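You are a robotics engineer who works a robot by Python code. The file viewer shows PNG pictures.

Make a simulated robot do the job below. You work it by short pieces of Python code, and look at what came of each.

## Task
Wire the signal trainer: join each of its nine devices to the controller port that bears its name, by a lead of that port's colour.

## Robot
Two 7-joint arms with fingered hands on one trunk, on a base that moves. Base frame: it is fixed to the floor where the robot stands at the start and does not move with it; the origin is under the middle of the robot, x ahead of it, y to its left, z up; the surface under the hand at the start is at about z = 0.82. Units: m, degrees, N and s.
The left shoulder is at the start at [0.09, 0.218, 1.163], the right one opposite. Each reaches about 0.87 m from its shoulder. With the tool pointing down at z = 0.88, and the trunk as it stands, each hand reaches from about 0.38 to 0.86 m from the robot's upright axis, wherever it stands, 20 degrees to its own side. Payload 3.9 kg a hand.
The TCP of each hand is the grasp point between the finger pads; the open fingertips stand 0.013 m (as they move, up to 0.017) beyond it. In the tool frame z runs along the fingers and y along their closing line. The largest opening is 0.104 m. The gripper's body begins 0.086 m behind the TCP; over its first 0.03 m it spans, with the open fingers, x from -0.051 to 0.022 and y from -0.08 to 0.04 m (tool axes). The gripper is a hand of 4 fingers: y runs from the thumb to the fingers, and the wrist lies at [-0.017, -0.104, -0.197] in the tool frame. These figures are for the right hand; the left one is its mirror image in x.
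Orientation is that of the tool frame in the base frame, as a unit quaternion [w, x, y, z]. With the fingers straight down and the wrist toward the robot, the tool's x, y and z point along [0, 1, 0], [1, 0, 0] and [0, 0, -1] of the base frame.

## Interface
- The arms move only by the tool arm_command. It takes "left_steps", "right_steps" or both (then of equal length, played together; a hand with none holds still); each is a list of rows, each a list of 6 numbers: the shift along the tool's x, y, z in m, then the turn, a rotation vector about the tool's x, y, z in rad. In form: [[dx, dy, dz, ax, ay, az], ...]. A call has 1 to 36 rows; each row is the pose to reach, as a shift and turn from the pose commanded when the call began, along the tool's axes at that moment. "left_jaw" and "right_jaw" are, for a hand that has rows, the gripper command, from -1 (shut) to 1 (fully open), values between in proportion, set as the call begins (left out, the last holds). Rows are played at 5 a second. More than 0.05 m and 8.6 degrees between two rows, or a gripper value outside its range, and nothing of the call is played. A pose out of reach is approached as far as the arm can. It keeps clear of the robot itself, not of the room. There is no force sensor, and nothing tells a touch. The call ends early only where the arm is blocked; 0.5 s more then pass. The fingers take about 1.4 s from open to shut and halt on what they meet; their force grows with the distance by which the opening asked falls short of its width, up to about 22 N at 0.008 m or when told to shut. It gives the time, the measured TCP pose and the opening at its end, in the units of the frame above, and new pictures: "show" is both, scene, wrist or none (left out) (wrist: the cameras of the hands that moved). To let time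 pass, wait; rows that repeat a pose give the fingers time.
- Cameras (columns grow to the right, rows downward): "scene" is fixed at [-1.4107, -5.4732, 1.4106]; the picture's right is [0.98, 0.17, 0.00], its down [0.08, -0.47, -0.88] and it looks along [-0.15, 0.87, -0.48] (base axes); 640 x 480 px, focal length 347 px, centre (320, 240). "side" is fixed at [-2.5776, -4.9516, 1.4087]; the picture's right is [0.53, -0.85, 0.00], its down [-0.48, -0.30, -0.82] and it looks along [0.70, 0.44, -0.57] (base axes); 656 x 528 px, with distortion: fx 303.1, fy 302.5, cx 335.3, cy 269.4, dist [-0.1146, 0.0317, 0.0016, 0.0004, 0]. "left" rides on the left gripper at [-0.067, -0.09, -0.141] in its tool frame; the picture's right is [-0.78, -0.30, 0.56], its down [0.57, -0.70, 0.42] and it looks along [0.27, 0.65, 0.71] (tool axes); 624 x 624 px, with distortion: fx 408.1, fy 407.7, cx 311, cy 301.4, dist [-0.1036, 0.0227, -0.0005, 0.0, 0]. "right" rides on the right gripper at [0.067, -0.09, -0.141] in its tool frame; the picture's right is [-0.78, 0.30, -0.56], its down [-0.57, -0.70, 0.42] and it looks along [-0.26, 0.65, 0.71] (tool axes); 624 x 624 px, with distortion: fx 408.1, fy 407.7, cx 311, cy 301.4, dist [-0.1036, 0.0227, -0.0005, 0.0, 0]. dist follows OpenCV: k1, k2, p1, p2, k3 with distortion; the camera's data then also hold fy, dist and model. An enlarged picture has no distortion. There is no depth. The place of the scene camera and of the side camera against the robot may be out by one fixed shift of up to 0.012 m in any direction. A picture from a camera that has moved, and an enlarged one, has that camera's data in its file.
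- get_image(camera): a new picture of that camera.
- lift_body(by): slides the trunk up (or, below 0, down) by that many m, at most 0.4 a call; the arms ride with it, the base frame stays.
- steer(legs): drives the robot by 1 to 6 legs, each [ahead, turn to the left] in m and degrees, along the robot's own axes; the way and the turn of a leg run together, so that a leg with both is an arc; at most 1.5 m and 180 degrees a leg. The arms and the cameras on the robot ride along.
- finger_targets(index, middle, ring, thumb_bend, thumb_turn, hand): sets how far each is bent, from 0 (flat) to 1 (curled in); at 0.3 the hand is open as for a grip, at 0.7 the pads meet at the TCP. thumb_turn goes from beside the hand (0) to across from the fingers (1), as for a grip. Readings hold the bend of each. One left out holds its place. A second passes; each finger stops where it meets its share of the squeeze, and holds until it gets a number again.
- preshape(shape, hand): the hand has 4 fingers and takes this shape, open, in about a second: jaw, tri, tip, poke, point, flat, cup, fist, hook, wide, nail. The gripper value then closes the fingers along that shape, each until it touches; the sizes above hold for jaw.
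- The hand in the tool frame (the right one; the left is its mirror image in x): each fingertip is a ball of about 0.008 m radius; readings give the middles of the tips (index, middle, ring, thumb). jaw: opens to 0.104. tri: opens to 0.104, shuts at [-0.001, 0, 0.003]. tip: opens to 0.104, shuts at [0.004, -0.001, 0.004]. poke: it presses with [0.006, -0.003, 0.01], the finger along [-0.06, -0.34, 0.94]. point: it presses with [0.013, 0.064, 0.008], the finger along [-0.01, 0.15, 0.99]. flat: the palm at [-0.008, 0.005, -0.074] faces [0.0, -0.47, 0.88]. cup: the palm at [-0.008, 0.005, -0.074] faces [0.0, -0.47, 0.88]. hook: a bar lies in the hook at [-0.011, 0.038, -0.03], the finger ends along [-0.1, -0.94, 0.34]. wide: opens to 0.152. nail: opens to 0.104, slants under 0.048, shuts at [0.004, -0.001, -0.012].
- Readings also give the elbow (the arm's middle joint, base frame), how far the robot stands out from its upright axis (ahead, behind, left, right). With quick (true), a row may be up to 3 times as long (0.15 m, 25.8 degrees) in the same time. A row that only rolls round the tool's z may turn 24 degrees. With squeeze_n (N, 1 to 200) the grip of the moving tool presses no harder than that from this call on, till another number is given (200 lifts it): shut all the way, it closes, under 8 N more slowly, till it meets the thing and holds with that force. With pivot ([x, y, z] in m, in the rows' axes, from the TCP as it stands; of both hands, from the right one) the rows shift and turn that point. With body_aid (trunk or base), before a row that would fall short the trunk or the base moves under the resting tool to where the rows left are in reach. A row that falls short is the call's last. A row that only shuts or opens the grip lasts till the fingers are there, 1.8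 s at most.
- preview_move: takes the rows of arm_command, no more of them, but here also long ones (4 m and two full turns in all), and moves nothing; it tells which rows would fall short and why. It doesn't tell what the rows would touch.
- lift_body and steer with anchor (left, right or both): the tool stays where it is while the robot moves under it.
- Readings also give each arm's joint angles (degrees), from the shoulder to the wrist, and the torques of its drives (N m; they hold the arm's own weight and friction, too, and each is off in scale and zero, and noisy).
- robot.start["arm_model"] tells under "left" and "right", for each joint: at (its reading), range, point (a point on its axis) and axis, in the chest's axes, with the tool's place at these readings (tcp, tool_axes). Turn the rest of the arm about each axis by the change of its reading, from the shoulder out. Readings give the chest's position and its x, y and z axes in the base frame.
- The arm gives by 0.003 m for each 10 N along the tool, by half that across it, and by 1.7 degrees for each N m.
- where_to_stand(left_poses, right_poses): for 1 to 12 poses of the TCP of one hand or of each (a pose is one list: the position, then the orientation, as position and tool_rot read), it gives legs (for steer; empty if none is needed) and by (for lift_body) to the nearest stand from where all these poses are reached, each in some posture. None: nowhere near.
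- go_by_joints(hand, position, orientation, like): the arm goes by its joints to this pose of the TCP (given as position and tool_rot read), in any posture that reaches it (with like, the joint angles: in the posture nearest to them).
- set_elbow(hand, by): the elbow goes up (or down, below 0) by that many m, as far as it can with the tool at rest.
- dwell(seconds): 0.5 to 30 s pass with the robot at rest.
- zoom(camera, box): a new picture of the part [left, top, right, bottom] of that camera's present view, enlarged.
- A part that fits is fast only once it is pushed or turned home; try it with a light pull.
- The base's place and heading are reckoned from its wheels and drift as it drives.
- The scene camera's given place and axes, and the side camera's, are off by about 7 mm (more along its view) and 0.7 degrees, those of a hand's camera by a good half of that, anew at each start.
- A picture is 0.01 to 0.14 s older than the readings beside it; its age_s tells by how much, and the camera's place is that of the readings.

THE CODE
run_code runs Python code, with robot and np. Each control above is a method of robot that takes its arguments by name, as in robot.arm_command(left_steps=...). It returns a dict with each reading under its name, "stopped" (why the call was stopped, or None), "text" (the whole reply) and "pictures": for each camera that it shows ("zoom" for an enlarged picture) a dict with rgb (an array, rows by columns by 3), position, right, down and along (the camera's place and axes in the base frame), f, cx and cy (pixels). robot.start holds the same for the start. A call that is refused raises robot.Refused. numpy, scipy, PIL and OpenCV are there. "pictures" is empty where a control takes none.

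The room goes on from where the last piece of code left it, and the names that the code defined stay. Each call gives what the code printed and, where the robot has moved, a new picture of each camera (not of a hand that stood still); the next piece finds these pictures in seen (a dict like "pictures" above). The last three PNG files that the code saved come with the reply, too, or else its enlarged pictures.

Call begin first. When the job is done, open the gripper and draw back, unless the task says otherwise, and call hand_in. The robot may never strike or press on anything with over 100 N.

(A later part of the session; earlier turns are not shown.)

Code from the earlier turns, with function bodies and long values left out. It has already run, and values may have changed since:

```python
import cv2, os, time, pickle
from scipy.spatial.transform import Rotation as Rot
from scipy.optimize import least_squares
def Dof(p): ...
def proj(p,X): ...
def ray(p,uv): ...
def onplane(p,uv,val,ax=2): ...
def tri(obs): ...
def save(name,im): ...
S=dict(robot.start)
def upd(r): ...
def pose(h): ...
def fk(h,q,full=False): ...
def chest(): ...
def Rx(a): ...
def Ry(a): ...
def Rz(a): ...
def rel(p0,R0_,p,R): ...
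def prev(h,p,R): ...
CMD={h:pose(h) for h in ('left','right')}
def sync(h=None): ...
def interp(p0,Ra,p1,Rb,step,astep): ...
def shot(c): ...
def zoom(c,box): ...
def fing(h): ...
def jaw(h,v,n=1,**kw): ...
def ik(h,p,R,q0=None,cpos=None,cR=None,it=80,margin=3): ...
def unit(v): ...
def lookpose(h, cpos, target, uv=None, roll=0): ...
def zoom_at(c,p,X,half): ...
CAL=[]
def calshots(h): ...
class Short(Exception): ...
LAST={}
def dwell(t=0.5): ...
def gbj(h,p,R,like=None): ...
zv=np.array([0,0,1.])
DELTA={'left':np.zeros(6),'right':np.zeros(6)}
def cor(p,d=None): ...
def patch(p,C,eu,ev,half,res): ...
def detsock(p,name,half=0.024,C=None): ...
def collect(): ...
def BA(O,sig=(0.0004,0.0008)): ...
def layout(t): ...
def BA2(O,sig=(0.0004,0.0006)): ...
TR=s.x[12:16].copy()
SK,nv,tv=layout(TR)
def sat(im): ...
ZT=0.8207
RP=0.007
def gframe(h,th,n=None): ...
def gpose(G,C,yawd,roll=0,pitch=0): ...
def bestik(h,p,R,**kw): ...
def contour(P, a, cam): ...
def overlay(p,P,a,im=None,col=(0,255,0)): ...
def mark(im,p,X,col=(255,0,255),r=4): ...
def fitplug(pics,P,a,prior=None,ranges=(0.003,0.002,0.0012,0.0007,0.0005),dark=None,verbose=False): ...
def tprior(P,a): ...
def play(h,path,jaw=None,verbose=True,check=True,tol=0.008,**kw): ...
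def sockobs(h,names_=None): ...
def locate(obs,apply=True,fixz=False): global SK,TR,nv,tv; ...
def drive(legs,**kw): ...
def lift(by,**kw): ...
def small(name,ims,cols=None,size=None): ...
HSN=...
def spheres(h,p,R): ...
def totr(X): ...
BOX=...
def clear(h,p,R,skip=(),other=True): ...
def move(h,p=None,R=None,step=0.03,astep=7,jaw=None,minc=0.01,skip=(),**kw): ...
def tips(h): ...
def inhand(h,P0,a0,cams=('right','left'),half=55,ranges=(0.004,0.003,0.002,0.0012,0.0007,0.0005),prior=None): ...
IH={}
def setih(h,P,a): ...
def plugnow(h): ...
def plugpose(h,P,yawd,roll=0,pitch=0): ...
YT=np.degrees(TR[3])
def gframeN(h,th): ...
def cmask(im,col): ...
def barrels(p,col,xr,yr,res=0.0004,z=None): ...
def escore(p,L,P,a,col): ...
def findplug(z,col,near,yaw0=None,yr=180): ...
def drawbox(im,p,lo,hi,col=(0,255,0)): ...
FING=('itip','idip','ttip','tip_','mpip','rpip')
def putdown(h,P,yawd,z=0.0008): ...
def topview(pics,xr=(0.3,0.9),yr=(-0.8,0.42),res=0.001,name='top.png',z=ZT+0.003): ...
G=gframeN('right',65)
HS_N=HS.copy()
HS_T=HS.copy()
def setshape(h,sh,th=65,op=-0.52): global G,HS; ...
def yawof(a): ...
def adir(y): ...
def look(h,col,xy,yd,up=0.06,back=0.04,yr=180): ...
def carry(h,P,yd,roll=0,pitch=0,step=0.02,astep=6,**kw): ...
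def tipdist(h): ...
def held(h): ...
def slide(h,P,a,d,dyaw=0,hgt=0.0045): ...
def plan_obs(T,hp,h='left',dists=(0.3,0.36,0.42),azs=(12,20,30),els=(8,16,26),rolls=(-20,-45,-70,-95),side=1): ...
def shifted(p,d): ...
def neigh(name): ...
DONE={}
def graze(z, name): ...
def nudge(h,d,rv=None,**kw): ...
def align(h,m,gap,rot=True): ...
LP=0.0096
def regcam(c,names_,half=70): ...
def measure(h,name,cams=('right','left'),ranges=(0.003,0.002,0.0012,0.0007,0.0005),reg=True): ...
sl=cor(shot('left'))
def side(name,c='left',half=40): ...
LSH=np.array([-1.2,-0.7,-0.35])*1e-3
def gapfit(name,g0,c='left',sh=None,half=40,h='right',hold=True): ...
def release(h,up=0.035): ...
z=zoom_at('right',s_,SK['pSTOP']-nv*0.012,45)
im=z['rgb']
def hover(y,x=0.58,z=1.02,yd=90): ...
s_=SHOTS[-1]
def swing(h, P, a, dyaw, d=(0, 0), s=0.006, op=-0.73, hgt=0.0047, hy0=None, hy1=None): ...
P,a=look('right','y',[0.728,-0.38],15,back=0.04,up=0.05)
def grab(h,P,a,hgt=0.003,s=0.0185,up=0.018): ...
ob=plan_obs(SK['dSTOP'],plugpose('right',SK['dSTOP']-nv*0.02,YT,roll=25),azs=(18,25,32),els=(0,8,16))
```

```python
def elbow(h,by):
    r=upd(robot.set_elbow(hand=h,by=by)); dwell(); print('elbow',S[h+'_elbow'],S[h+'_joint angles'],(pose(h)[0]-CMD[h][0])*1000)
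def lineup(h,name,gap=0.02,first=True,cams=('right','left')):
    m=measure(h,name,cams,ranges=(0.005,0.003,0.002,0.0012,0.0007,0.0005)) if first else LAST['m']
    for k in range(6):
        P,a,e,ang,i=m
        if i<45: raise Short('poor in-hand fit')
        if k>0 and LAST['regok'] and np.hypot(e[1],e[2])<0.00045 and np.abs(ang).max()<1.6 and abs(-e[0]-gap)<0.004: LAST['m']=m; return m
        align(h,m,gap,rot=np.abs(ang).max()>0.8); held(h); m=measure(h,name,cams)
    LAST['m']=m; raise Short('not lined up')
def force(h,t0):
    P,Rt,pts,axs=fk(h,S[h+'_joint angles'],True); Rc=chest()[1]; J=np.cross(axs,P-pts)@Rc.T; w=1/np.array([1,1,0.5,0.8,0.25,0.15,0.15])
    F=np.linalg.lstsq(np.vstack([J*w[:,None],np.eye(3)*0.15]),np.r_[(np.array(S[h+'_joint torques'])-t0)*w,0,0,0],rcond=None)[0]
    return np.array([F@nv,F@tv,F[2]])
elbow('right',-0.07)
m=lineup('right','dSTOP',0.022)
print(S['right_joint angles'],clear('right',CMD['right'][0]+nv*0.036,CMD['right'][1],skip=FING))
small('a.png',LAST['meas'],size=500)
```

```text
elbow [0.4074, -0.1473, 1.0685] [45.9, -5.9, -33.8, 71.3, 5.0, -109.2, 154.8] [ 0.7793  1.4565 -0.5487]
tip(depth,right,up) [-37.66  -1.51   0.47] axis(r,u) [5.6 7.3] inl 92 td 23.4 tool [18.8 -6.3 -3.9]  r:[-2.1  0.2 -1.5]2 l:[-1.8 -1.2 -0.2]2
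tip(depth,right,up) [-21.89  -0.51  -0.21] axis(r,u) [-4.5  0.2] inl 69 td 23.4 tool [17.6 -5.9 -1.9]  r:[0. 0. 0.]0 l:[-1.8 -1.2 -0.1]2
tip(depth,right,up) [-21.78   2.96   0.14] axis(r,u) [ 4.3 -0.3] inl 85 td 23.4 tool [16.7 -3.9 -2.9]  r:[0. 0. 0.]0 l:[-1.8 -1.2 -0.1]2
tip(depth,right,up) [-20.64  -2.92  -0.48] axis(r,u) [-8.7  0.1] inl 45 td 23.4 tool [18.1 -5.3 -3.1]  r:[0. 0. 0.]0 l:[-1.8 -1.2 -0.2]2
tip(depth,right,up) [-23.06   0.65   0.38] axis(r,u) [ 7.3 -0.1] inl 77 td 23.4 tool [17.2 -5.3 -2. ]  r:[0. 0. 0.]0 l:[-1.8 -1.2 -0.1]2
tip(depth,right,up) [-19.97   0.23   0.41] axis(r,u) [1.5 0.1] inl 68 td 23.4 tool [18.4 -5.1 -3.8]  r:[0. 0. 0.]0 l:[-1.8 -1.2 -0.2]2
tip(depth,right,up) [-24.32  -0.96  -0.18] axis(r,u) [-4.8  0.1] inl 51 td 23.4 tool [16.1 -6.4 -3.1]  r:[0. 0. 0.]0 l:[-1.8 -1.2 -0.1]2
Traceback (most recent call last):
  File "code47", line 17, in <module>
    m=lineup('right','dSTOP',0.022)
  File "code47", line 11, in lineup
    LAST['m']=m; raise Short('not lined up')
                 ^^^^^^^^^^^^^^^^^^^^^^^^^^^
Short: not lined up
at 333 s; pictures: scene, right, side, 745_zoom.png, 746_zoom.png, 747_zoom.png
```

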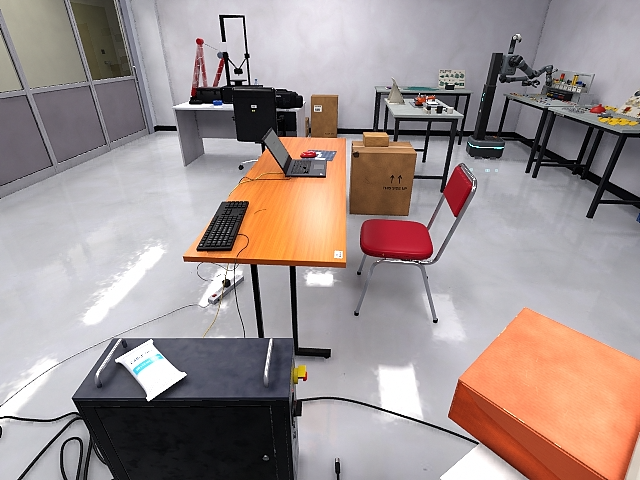

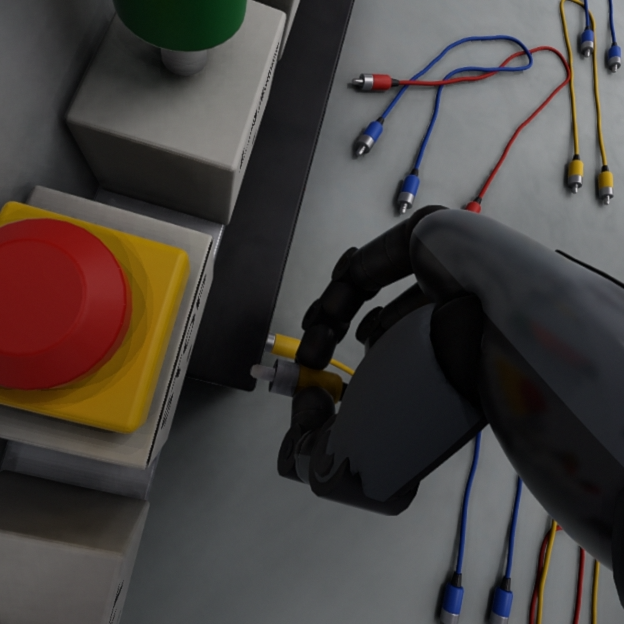

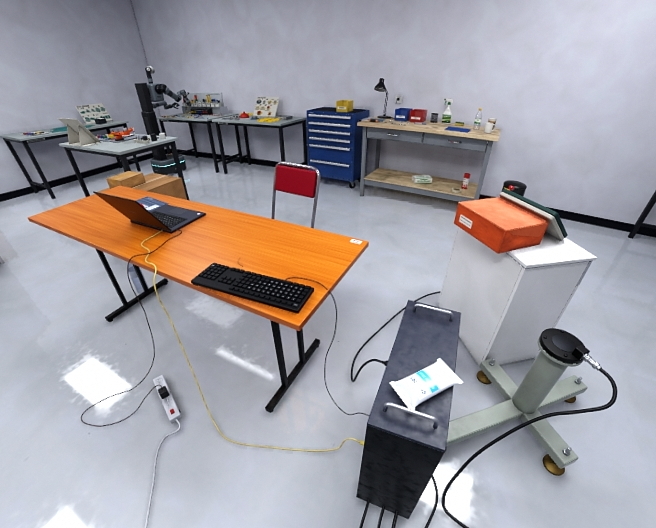

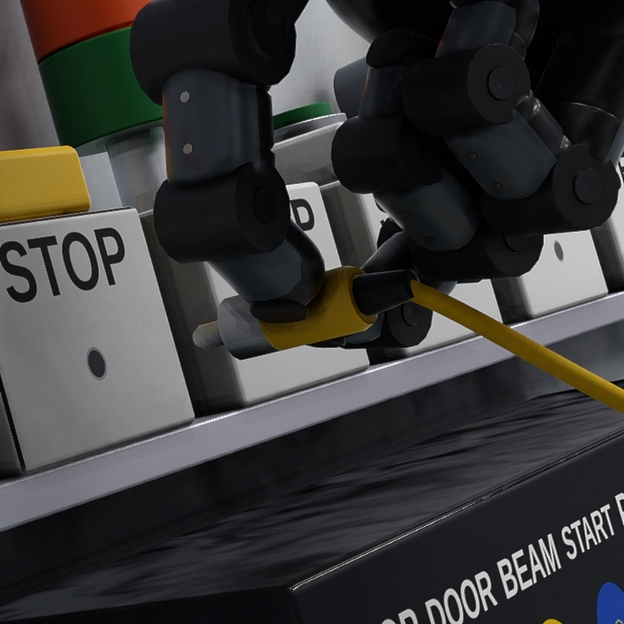

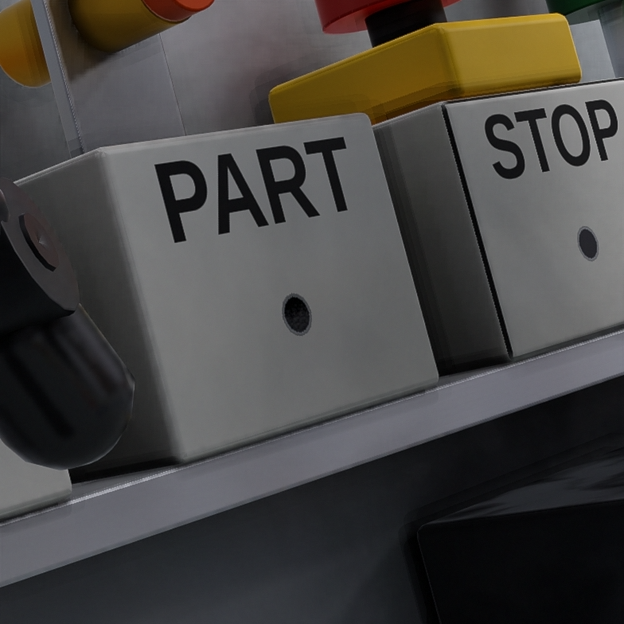

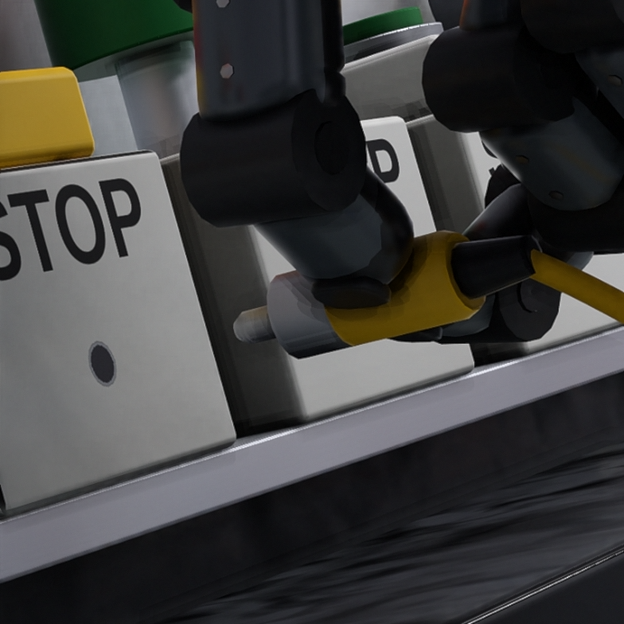

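```python
def fitplug(pics,P,a,prior=None,ranges=(0.003,0.002,0.0012,0.0007,0.0005),dark=None,info=None):
    pics=[dict(cor(p)) for p in pics]; P=np.array(P,float); a=unit(a); m_=len(pics) if info is not None else 0
    sh=np.zeros((len(pics),3)); pos0=[p['position'].copy() for p in pics]; Lc=[np.linalg.cholesky(A).T for A in info] if m_ else []
    labs=[cv2.GaussianBlur(cv2.cvtColor(p['rgb'],cv2.COLOR_RGB2LAB).astype(np.float32),(0,0),1.2) for p in pics]
    for rg in ranges:
        b1=unit(np.cross(a,[0.1,0.2,1])); b2=np.cross(a,b1); meas=[]
        for p,L in zip(pics,labs):
            pts,tan,nm=contour(P,a,p['position']); uv=proj(p,pts); t=proj(p,pts+tan*1e-4)-uv
            t/=np.linalg.norm(t,axis=1,keepdims=True); n=np.c_[-t[:,1],t[:,0]]
            sc=p['f']/((P-p['position'])@p['along']); k=max(2,int(rg*sc)); o=np.arange(-k-1,k+2,dtype=float); g=0
            for dt in (-2,0,2):
                XY=(uv[:,None]+n[:,None]*o[None,:,None]+t[:,None]*dt).astype(np.float32)
                g=g+cv2.remap(L,XY[...,0],XY[...,1],cv2.INTER_LINEAR,borderMode=cv2.BORDER_REPLICATE)/3
            d=g[:,2:]-g[:,:-2]; col=np.isin(nm,['barrel','seam'])
            mag=np.sqrt((d[...,0]*np.where(col,0.15,1)[:,None])**2+d[...,1]**2+d[...,2]**2)
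            m2=mag*np.exp(-0.5*(o[1:-1]/k*1.2)**2)
            j=np.clip(m2.argmax(1),1,mag.shape[1]-2); I=np.arange(len(j))
            y0,y1,y2=mag[I,j-1],mag[I,j],mag[I,j+1]; off=o[1:-1][j]+np.clip(0.5*(y0-y2)/np.minimum(y0-2*y1+y2,-1e-6),-1,1)
            H,W=L.shape[:2]; w=np.clip((y1-2)/8,0,1)*((uv[:,0]>2)&(uv[:,0]<W-3)&(uv[:,1]>2)&(uv[:,1]<H-3))
            if dark is not None:
                for c,r in dark:
                    dd=pts-p['position']; ln=np.linalg.norm(dd,axis=1); dd/=ln[:,None]; al=dd@(c-p['position'])
                    w=w*~((np.linalg.norm(np.cross(dd,c-p['position']),axis=1)<r)&(al<ln+r))
            meas.append((p,pts,uv+n*off[:,None],n,w,sc))
        def f(x):
            R=Rot.from_rotvec(b1*x[3]+b2*x[4]).as_matrix(); r=[]; ds=x[5:].reshape(-1,3)
            for k,(p,pts,tg,n,w,sc) in enumerate(meas): r.append(((proj(p,(pts-P)@R.T+P+x[:3]-(ds[k] if m_ else 0))-tg)*n).sum(1)/sc/0.00015*w)
            if prior is not None: r.append(np.array(prior(P+x[:3],R@a)))
            for k in range(m_): r.append(Lc[k]@(sh[k]+ds[k]))
            r.append(x[:5]/np.array([.02,.02,.02,1,1]))
            return np.concatenate(r)
        nE=sum(len(m[1]) for m in meas); fs=max(1,rg/0.0006)
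        def loss(z):
            rho=np.vstack([np.log1p(z),1/(1+z),-1/(1+z)**2]); rho[0,nE:]=z[nE:]; rho[1,nE:]=1; rho[2,nE:]=0; return rho
        s=least_squares(f,np.zeros(5+3*m_),x_scale=[1e-3]*3+[0.05]*2+[1e-3]*(3*m_),loss=loss,f_scale=fs,max_nfev=30)
        P=P+s.x[:3]; a=Rot.from_rotvec(b1*s.x[3]+b2*s.x[4]).as_matrix()@a
        for k in range(m_): sh[k]+=s.x[5+3*k:8+3*k]; pics[k]['position']=pos0[k]+sh[k]
    w=np.concatenate([m[4] for m in meas]); inl=((np.abs(s.fun[:nE])<1.5)&(w>0.3)).sum(); LAST['fitpics']=pics; LAST['fitsh']=sh
    return P,a,int(inl),nE
BIAS={'right':np.array([-2.3,0.1,-1.2])*1e-3,'left':np.array([-1.5,-1.0,-0.2])*1e-3}
def regcam(c,names_,half=70):
    s_=cor(shot(c)); obs=[]; sb=shifted(s_,BIAS[c])
    for n in names_:
        if (SK[n]-s_['position'])@s_['along']<0.04: continue
        uv=proj(sb,SK[n]); ca=unit(SK[n]-sb['position'])@nv
        if not (10<uv[0]<614 and 10<uv[1]<614) or ca<0.0: continue
        z=shifted(zoom_at(c,s_,SK[n],half),BIAS[c])
        d=detsock(z,n) if ca>0.2 else None
        if d is not None: obs.append((n,ray(z,d[0])[1]))
        elif ca<0.35:
            d=graze(z,n)
            if d is not None: obs.append((n,d[1]))
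        if len(obs)>=2: break
    A=np.eye(3)/0.001**2; b=A@BIAS[c]
    for n,d in obs:
        M=(np.eye(3)-np.outer(d,d))/(0.00015 if n==names_[0] else 0.0004)**2; A=A+M; b=b+M@(SK[n]-s_['position'])
    return s_,np.linalg.solve(A,b),[o[0] for o in obs],A
def measure(h,name,cams=('right','left'),ranges=(0.003,0.002,0.0012,0.0007,0.0005),reg=True):
    P0,a0=plugnow(h); zs=[]; sh={}; msg=''; ok=True; info=[]
    for c in cams:
        s_,d,seen_,A=regcam(c,neigh(name) if reg else []); sh[c]=d; ok=ok and len(seen_)>0; info.append(A)
        dist=np.linalg.norm(P0-s_['position']); zs.append(shifted(zoom_at(c,s_,P0-a0*0.001,max(52,0.032/dist*408)),d))
        msg+=f' {c[0]}:{(d*1000).round(1)}{len(seen_)}'
    t=tips(h)+sh[h]; dark=[(t[0],0.0088),(t[3],0.0095)]; p,R=pose(h); c,r=spheres(h,p+sh[h],R); dark+=[(c[5],0.012),((c[5]+t[3])/2,0.009),(c[1],0.011)]
    Pq=P0+sh[h]
    prior=lambda P,a: np.r_[(P-a*0.017-(Pq-a0*0.017))/0.002,(a-a0)/0.06]
    P,a,i,n=fitplug(zs,Pq,a0,prior,ranges=ranges,dark=dark,info=info); zs=LAST['fitpics']
    IH[h]=(R.T@(P-sh[h]-LAST['fitsh'][cams.index(h)]-p),R.T@a)
    e=totr(P+a*LP)-totr(SK[name]); ang=np.degrees([np.arcsin(a@tv),np.arcsin(a[2])])
    print('tip(depth,right,up)',(e*1000).round(2),'axis(r,u)',ang.round(1),'inl',i,'td %.1f'%(tipdist(h)*1000),'tool',(IH[h][0]*1000).round(1),IH[h][1].round(3),msg)
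    LAST['meas']=[mark(overlay(z,P,a),z,SK[name],r=3) for z in zs]; LAST['regok']=ok; LAST['sh']=sh
    return P,a,e,ang,i
nudge('right',-nv*0.016); dwell()
m=lineup('right','dSTOP',0.04)
s_=cor(shot('left')); pc=cor(shot('right')); z=zoom_at('left',s_,pc['position'],60); im=(255*(z['rgb']/255.)**0.7).astype(np.uint8)
mark(im,z,pc['position']); mark(im,z,pc['position']+np.array([nv*0.02,-nv*0.02,zv*0.02,-zv*0.02]),(0,255,0))
small('a.png',LAST['meas']+[im],size=450)
```

```text
tip(depth,right,up) [-40.44  -0.33  -0.15] axis(r,u) [ 0.4 -0. ] inl 101 td 23.4 tool [18.6 -7.5 -3.8] [ 0.937 -0.216  0.274]  r:[-2.  -0.3 -2.3]2 l:[-1.9 -1.2 -0.2]2
tip(depth,right,up) [-40.23  -0.6   -0.27] axis(r,u) [ 0.4 -0. ] inl 101 td 23.4 tool [18.6 -7.5 -3.8] [ 0.937 -0.215  0.274]  r:[-2.  -0.3 -2.4]2 l:[-1.8 -1.2 -0.1]2
tip(depth,right,up) [-40.42   0.66   0.17] axis(r,u) [ 0.4 -0. ] inl 99 td 23.4 tool [17.7 -5.9 -2.6] [ 0.937 -0.215  0.275]  r:[-2.2  0.2 -1.5]2 l:[-1.8 -1.2 -0.2]2
tip(depth,right,up) [-40.26  -0.49  -0.07] axis(r,u) [ 0.4 -0. ] inl 101 td 23.4 tool [18.4 -6.9 -4. ] [ 0.937 -0.215  0.274]  r:[-2.7  0.7 -1.6]2 l:[-1.8 -1.2 -0.2]2
tip(depth,right,up) [-39.99   0.41   0.71] axis(r,u) [ 0.4 -0. ] inl 100 td 23.4 tool [19.  -6.5 -4.5] [ 0.938 -0.214  0.274]  r:[-2.2  0.6 -1.7]2 l:[-1.8 -1.2 -0.2]2
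tip(depth,right,up) [-40.61   0.23  -0.81] axis(r,u) [ 0.5 -0. ] inl 104 td 23.4 tool [18.8 -8.6 -3.4] [ 0.938 -0.214  0.274]  r:[-2.2 -0.8 -1.8]2 l:[-1.8 -1.2 -0.2]2
tip(depth,right,up) [-40.23  -0.15  -0.08] axis(r,u) [ 0.5 -0. ] inl 104 td 23.4 tool [19.6 -7.5 -4.3] [ 0.938 -0.214  0.274]  r:[-3.   0.3 -2.1]2 l:[-1.8 -1.2 -0.2]2
Traceback (most recent call last):
  File "code48", line 75, in <module>
    m=lineup('right','dSTOP',0.04)
  File "code47", line 11, in lineup
    LAST['m']=m; raise Short('not lined up')
                 ^^^^^^^^^^^^^^^^^^^^^^^^^^^
Short: not lined up
at 340 s; pictures: scene, right, side, 830_zoom.png, 831_zoom.png, 832_zoom.png
```

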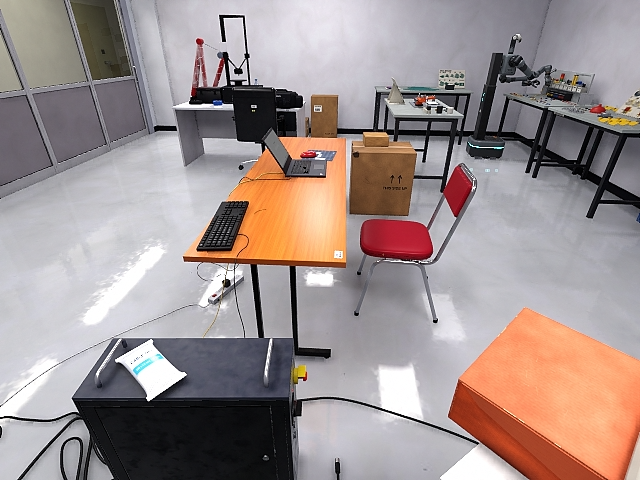

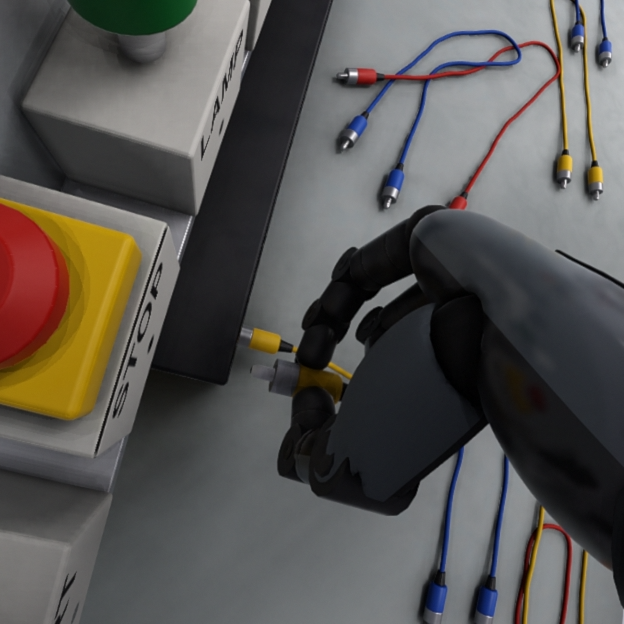

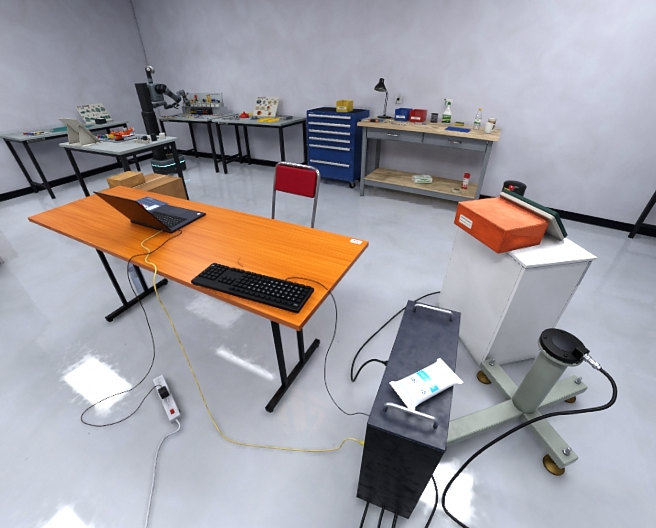

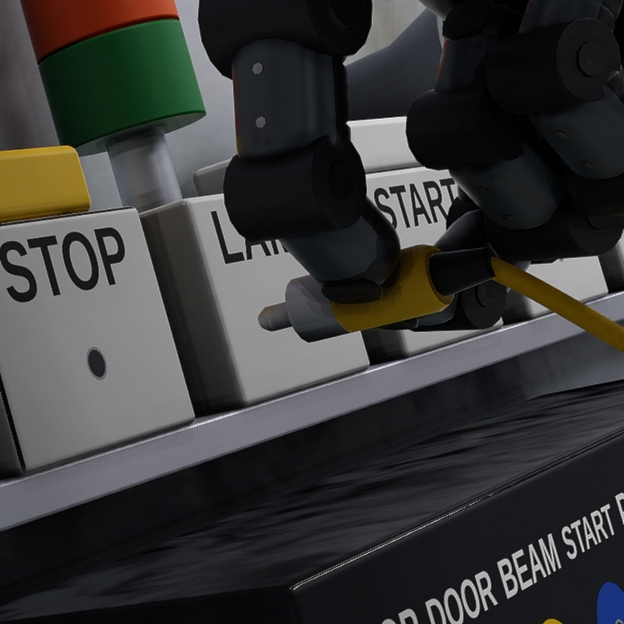

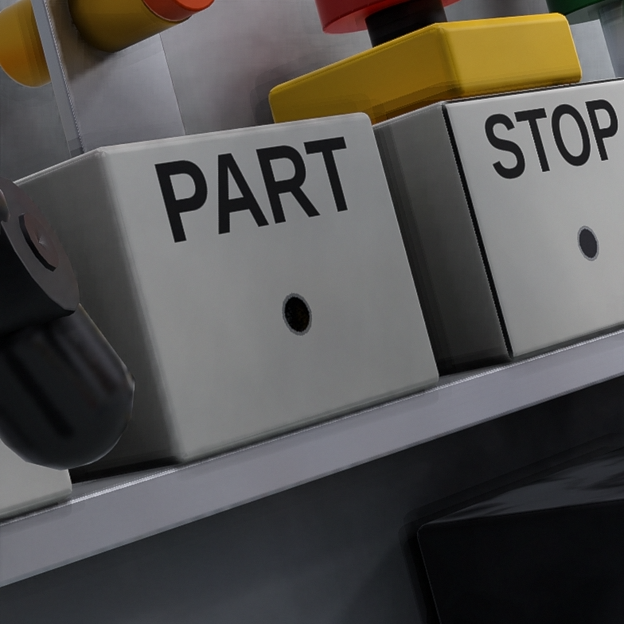

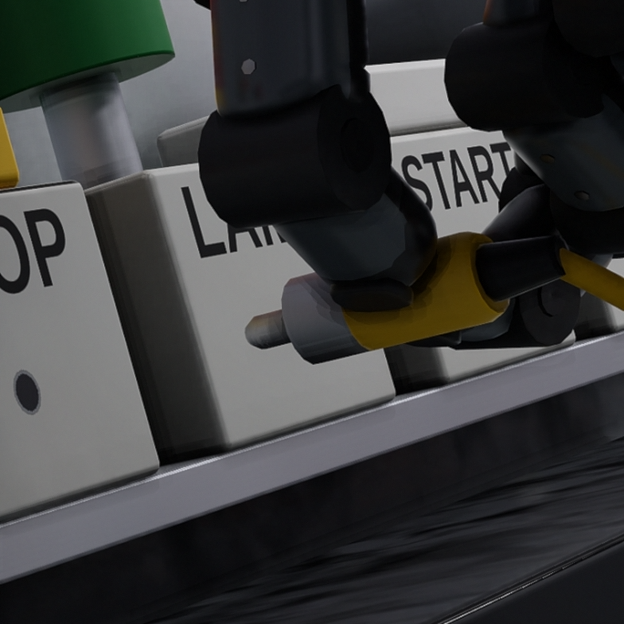

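```python
def lineup(h,name,gap=0.04,cams=('right','left'),tol=0.0006):
    m=measure(h,name,cams,ranges=(0.005,0.003,0.002,0.0012,0.0007,0.0005))
    for k in range(8):
        P,a,e,ang,i=m; LAST['m']=m; small('a.png',LAST['meas'],size=450)
        if i<45: raise Short('poor in-hand fit')
        if k>0 and LAST['regok'] and np.hypot(e[1],e[2])<tol and np.abs(ang).max()<1.6 and abs(-e[0]-gap)<0.004: return m
        if k==7: break
        if np.hypot(e[1],e[2])<0.0015: e=e*[1,0.65,0.65]
        align(h,(P,a,e,ang,i),gap,rot=np.abs(ang).max()>0.8); held(h); m=measure(h,name,cams)
    raise Short('not lined up')
def push(h,name,m,oc='left',over=0.0065):
    global sl,LSH
    sl=cor(shot(oc)); LSH=LAST['sh'][oc]; e=m[2]; ims=[]; log=[]
    c=clear(h,CMD[h][0]+nv*(-e[0]+LP+0.002),CMD[h][1],skip=FING+('tmcp','ipip'))
    if c[0]<-0.002: raise Short(f'clearance at home {c}')
    nudge(h,nv*(-e[0]-0.005)-0.5*(tv*e[1]+zv*e[2]),step=0.008,minc=None); nudge(h,nv*0.003,step=0.002,minc=None); dwell()
    t0=np.array(S[h+'_joint torques']); p0=pose(h)[0].copy(); at=-0.002; ims.append(side(name,oc)['rgb'])
    def go(to,st=0.002):
        nonlocal at
        nudge(h,nv*(to-at),step=st,minc=None,tol=0.014); at=to; dwell(); F=force(h,t0)
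        mv=(pose(h)[0]-p0)@nv-0.002; log.append('%.1f:%.1f F%s'%(at*1e3,mv*1e3,F.round().astype(int))); return F,mv
    F,mv=go(0.0035)
    if F[0]>7:
        ims.append(side(name,oc)['rgb']); go(-0.008); small('a.png',ims,size=450); print(log); raise Short('pin met the face')
    for to in (0.008,0.012,0.0145,LP+over):
        F,mv=go(to)
        if F[0]>24: break
    ims.append(side(name,oc)['rgb'])
    go(LP+0.001,0.003); F,mv=go(LP-0.002); ims.append(side(name,oc)['rgb']); LAST['pull']=(F[0],mv); go(LP+0.0005)
    print(' | '.join(log)); small('a.png',ims,size=420); LAST['pushims']=ims
    return LAST['pull']
print(push('right','dSTOP',LAST['m']))
```

```text
3.5:4.0 F[ 3 -1  0] | 8.0:8.2 F[ 9 -3  0] | 12.0:9.4 F[14 -3 -1] | 14.5:14.0 F[11 -2 -1] | 16.1:14.1 F[13 -3  0] | 10.6:12.2 F[ 2 -1  0] | 7.6:11.6 F[-3  1  2] | 10.1:11.6 F[1 1 2]
(np.float64(-3.4606620172672486), np.float64(0.01155647374938468))
at 352 s; pictures: scene, right, side, a.png
```

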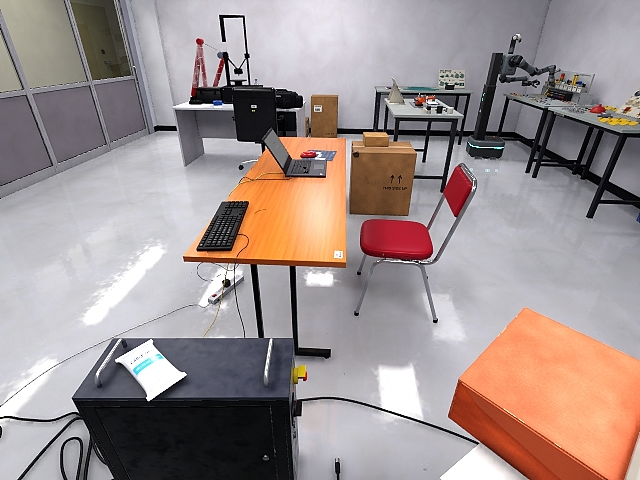

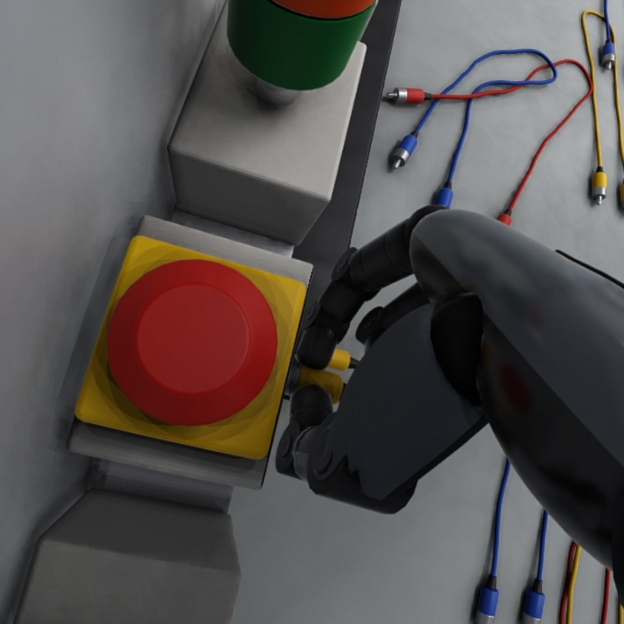

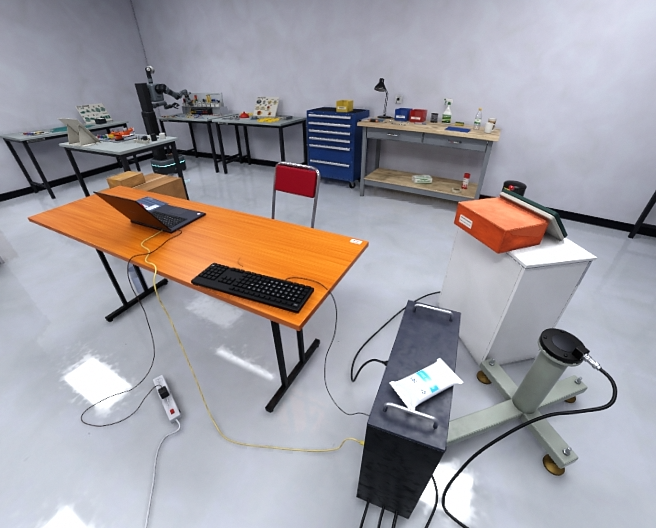

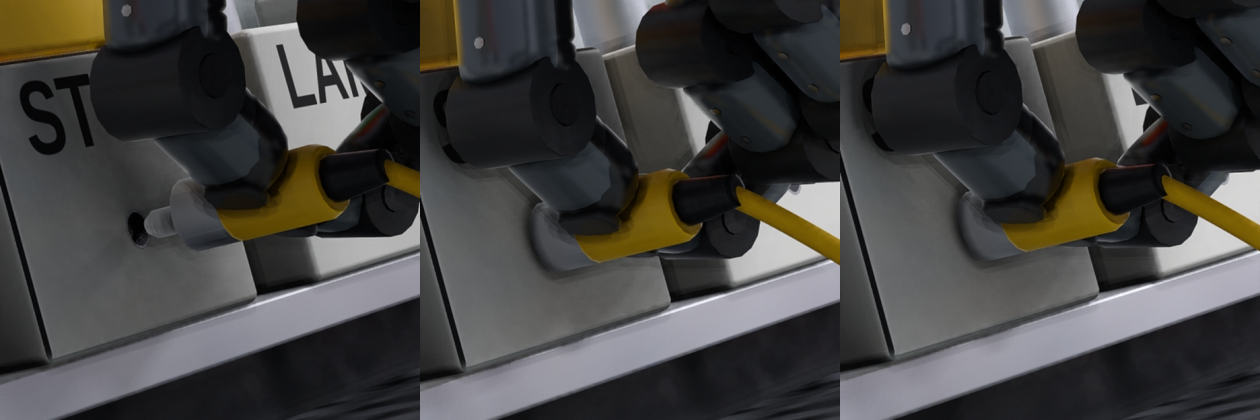

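```python
s_=cor(shot('left')); pc=cor(shot('right')); z=zoom_at('left',s_,pc['position'],60); im=(255*(z['rgb']/255.)**0.7).astype(np.uint8)
mark(im,z,pc['position']); mark(im,z,pc['position']+np.array([nv*0.02,-nv*0.02,zv*0.02,-zv*0.02]),(0,255,0))
print(totr(pc['position']))
release('right'); DONE['dSTOP']='y'; dwell()
small('a.png',[im,side('dSTOP')['rgb']],size=500)
```

```text
[ 0.0622 -0.2067  0.2732]
at 357 s; pictures: scene, right, side, a.png
```

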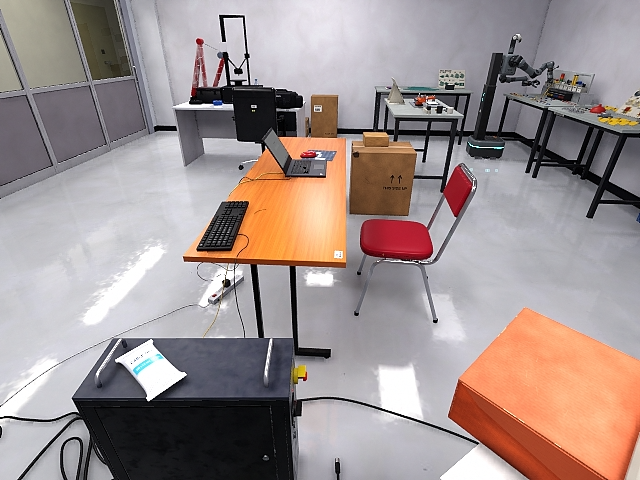

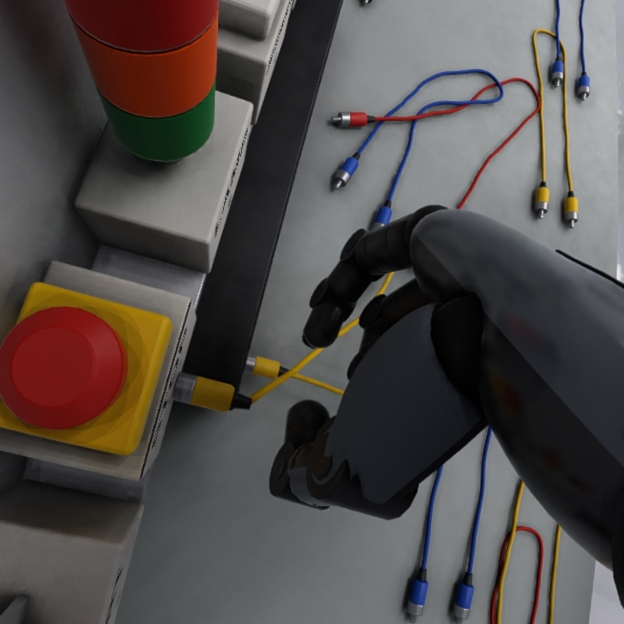

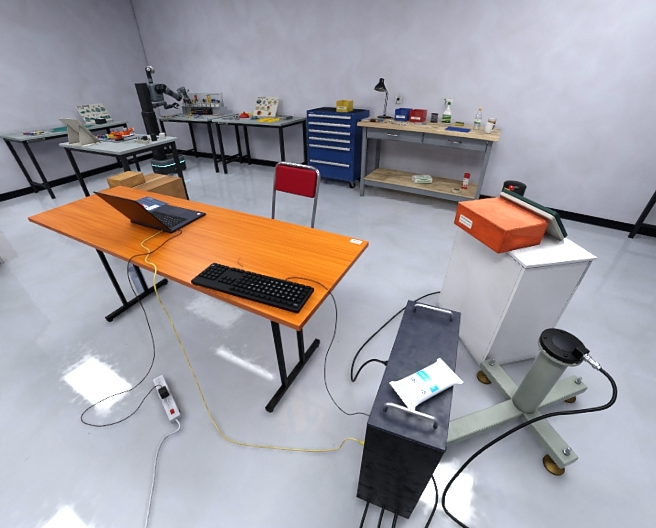

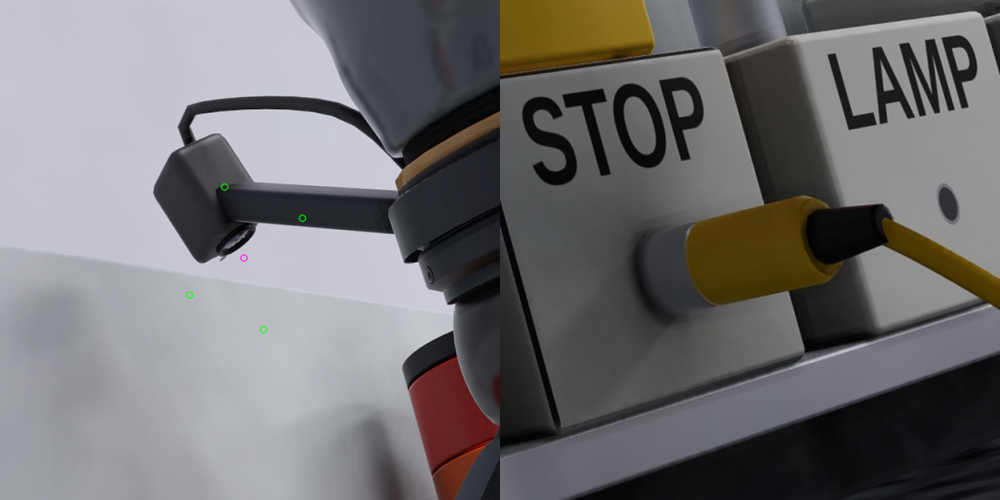

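```python
HS_N[16]=[0.071,-0.1014,-0.154,0.019]; HS_T[16]=HS_N[16]
TR0=np.array([0.791675,-0.167684,0.8610275,0.0866746])
def tr0(X):
    _,n,u=layout(TR0); d=np.array(X)-TR0[:3]; return np.array([d@n,d@u,d[2]])
c2,c3,c4,c1=[cor(CAL[k][0]) for k in (2,3,4,1)]; l1_,l2_,l3_=[cor(CAL[k][0]) for k in (11,12,13)]
for nm,ob in dict(horn=[(c2,(84,186)),(c3,(245,135)),(c4,(276,208)),(c1,(108,122))],
  lamptop=[(c4,(104,33)),(l3_,(331,128))],
  stop=[(l1_,(465,173)),(l2_,(413,132))],
  part=[(l1_,(359,202)),(l2_,(311,108))],
  cam=[(c2,(272,204)),(c3,(436,78)),(c1,(264,242))],
  beamL=[(c2,(168,112)),(c3,(294,31)),(c1,(216,106))],
  beamR=[(c2,(213,122)),(c3,(343,17)),(c1,(254,138))],
  start=[(c4,(180,171)),(l3_,(457,152))]).items():
    X,e=tri(ob); print(nm,tr0(X),np.round(e,4))
```

```text
horn [0.0448 0.0995 0.1793] [0.0007 0.0009 0.0007 0.0006]
lamptop [ 0.053  -0.0989  0.2578] [0.002 0.002]
stop [ 0.0661 -0.2007  0.1796] [0.0016 0.0016]
part [ 0.0402 -0.3005  0.1737] [0.0002 0.0002]
cam [0.0355 0.2973 0.1804] [0.0006 0.0006 0.0002]
beamL [0.0592 0.1746 0.2571] [0.0006 0.0013 0.001 ]
beamR [0.06   0.2237 0.2567] [0.0015 0.0018 0.0007]
start [ 0.0547 -0.0026  0.1719] [0.0006 0.0006]
at 357 s; pictures: none, as the robot has not moved
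```

```python
BOX.pop('tops'); BOX.pop('beam')
BOX.update(dev=([0.035,-0.44,0.08],[0.1,0.44,0.143]),horn=([0.042,0.075,0.143],[0.1,0.125,0.205]),lamp=([0.04,-0.12,0.15],[0.085,-0.08,0.263]),
 stopb=([0.038,-0.23,0.143],[0.1,-0.17,0.164]),stop=([0.046,-0.218,0.164],[0.085,-0.182,0.187]),part=([0.037,-0.315,0.143],[0.1,-0.285,0.192]),
 camera=([0.033,0.283,0.143],[0.1,0.317,0.199]),beam=([0.051,0.167,0.143],[0.075,0.233,0.263]),start=([0.04,-0.026,0.143],[0.1,0.026,0.176]),
 door=([0.044,-0.425,0.143],[0.1,-0.375,0.207]),valve=([0.044,0.37,0.143],[0.1,0.43,0.192]))
ex=np.array([[0.05,-0.098,-0.157,0.008],[0.03,-0.092,-0.16,0.008]])
HS_N=np.vstack([HS_N[:17],ex]); HS_T=np.vstack([HS_T[:17],ex]); HS=HS_N; HSN=HSN[:17]+['br1','br2']
def clear(h,p,R,skip=(),other=True,ignore=()):
    c,r=spheres(h,p,R); t=totr(c); oh='left' if h=='right' else 'right'; D={}
    D['table']=c[:,2]-r-ZT
    for b,(lo,hi) in BOX.items(): D[b]=np.linalg.norm(np.maximum(0,np.maximum(np.array(lo)-t,t-np.array(hi))),axis=1)-r
    for n in DONE:
        if n in ignore: continue
        d=t-totr(SK[n]); dd=np.c_[d[:,0]-np.clip(d[:,0],-0.031,0),d[:,1:]]; D[n]=np.linalg.norm(dd,axis=1)-r-0.007
    if other:
        c2,r2=spheres(oh,*CMD[oh]); D['other hand']=(np.linalg.norm(c[:,None]-c2[None],axis=2)-r2[None]).min(1)-r
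    keep=[i for i,n in enumerate(HSN) if n not in skip]
    return min((round(float(v[i]),4),HSN[i],k) for k,v in D.items() for i in keep)
z=zoom('side',[165,85,225,125]); s_=shot('left'); z2=zoom('left',[400,200,624,424])
small('a.png',[cv2.resize(z['rgb'],(775,624)),z2['rgb']])
```

```text
at 357 s; pictures: a.png
```

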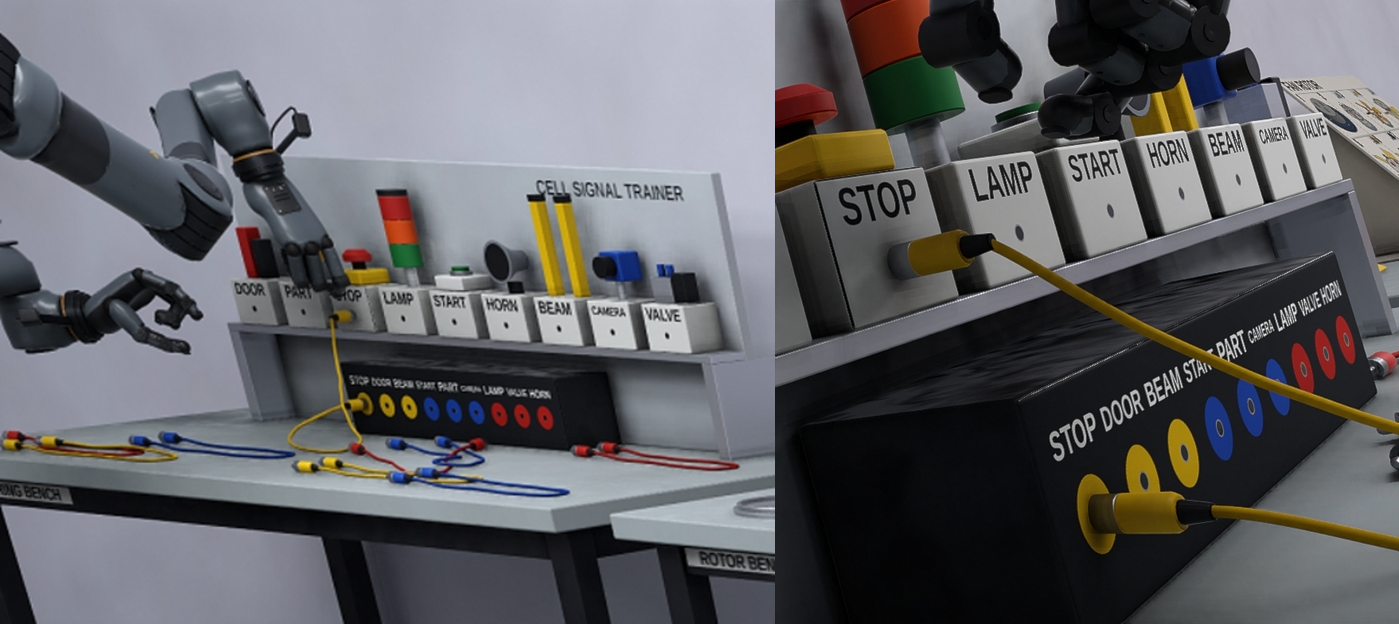

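```python
pickle.dump(dict(DELTA=DELTA,TR=TR),open('cal.pkl','wb'))
p,R=gpose(G,[0.68,0.0,1.05],40,roll=20); move('right',p,R)
ss=[hover(-0.12,0.62,1.03),hover(-0.3,0.60,1.03)]
topview(ss,xr=(0.40,0.85),yr=(-0.5,0.25));
```

```text
right at [0.6774 0.004  1.0376] err mm [-0.9  0.1  0.4] deg [-0.3  0.  -0.1] w 0.0265 q [49.0, 23.5, -47.8, 109.6, 33.6, -114.3, 141.4] elbow z 1.0956
at 364 s; pictures: scene, right, side, top.png
```

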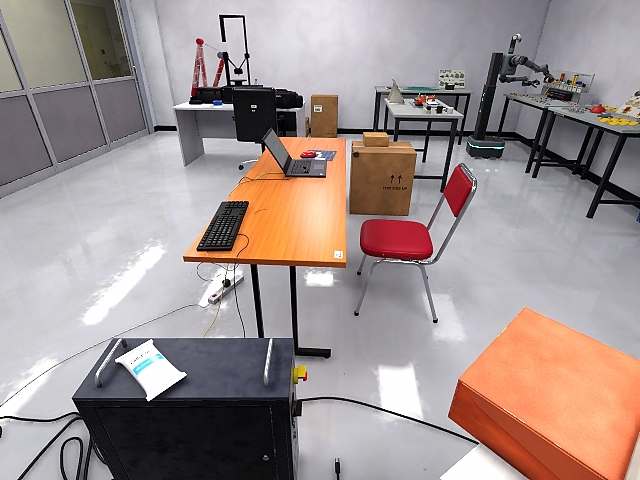

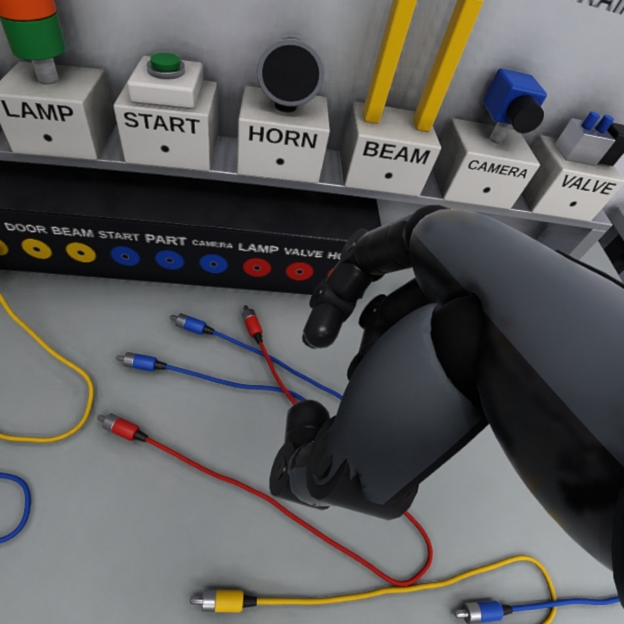

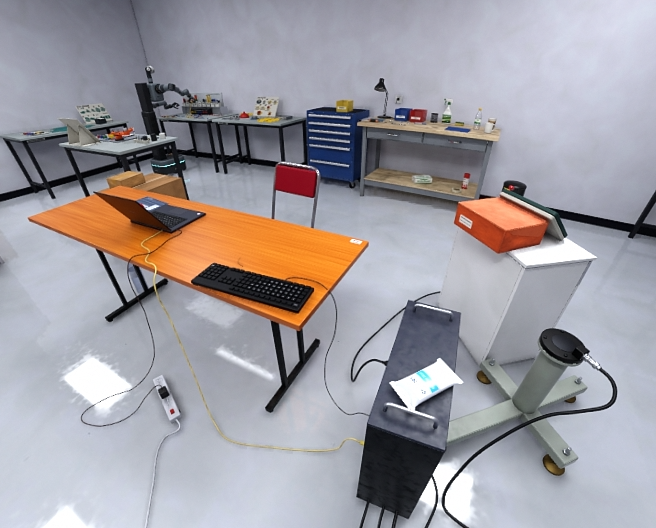

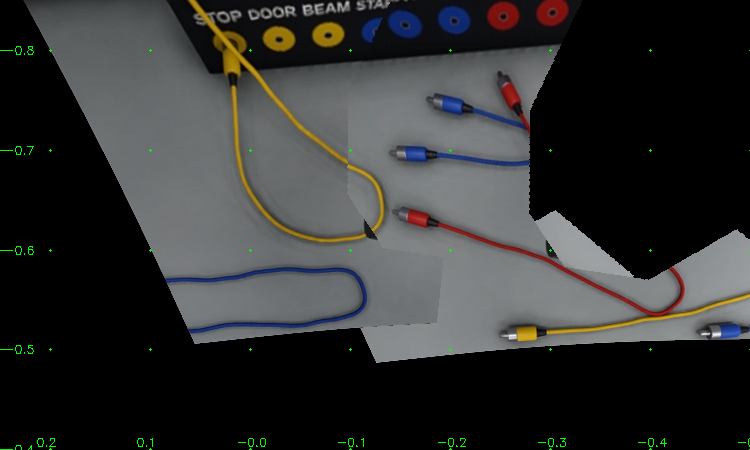

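```python
move('left',[0.66,0.46,0.99],verbose=False)
setshape('right','tip',70,op=-0.93)
def drag(h,pts,yd,hgt=0.005,step=0.012,up=0.06):
    Cs=[np.r_[q,ZT+RP+hgt] for q in pts]; yds=yd if np.ndim(yd) else [yd]*len(pts)
    p,R=gpose(G,Cs[0]+[0,0,max(0.05,CMD[h][0][2]-0.84)],yds[0]); move(h,p,R,verbose=False)
    move(h,*gpose(G,Cs[0]+[0,0,0.01],yds[0]),step=0.02,minc=0.002,verbose=False); move(h,*gpose(G,Cs[0],yds[0]),step=0.005,minc=None,verbose=False)
    for C,y in zip(Cs[1:],yds[1:]): move(h,*gpose(G,C,y),step=step,minc=0.002,skip=('itip','ttip'),verbose=False)
    p,R=CMD[h]; move(h,p+[0,0,up],R,step=0.015,minc=None,verbose=False)
drag('right',[[0.645,-0.05],[0.645,0.06],[0.67,0.17]],90)
s1=hover(0.0,0.60,1.03)
topview([s1],xr=(0.40,0.85),yr=(-0.3,0.4));
```

```text
at 386 s; pictures: scene, right, left, side, top.png
```

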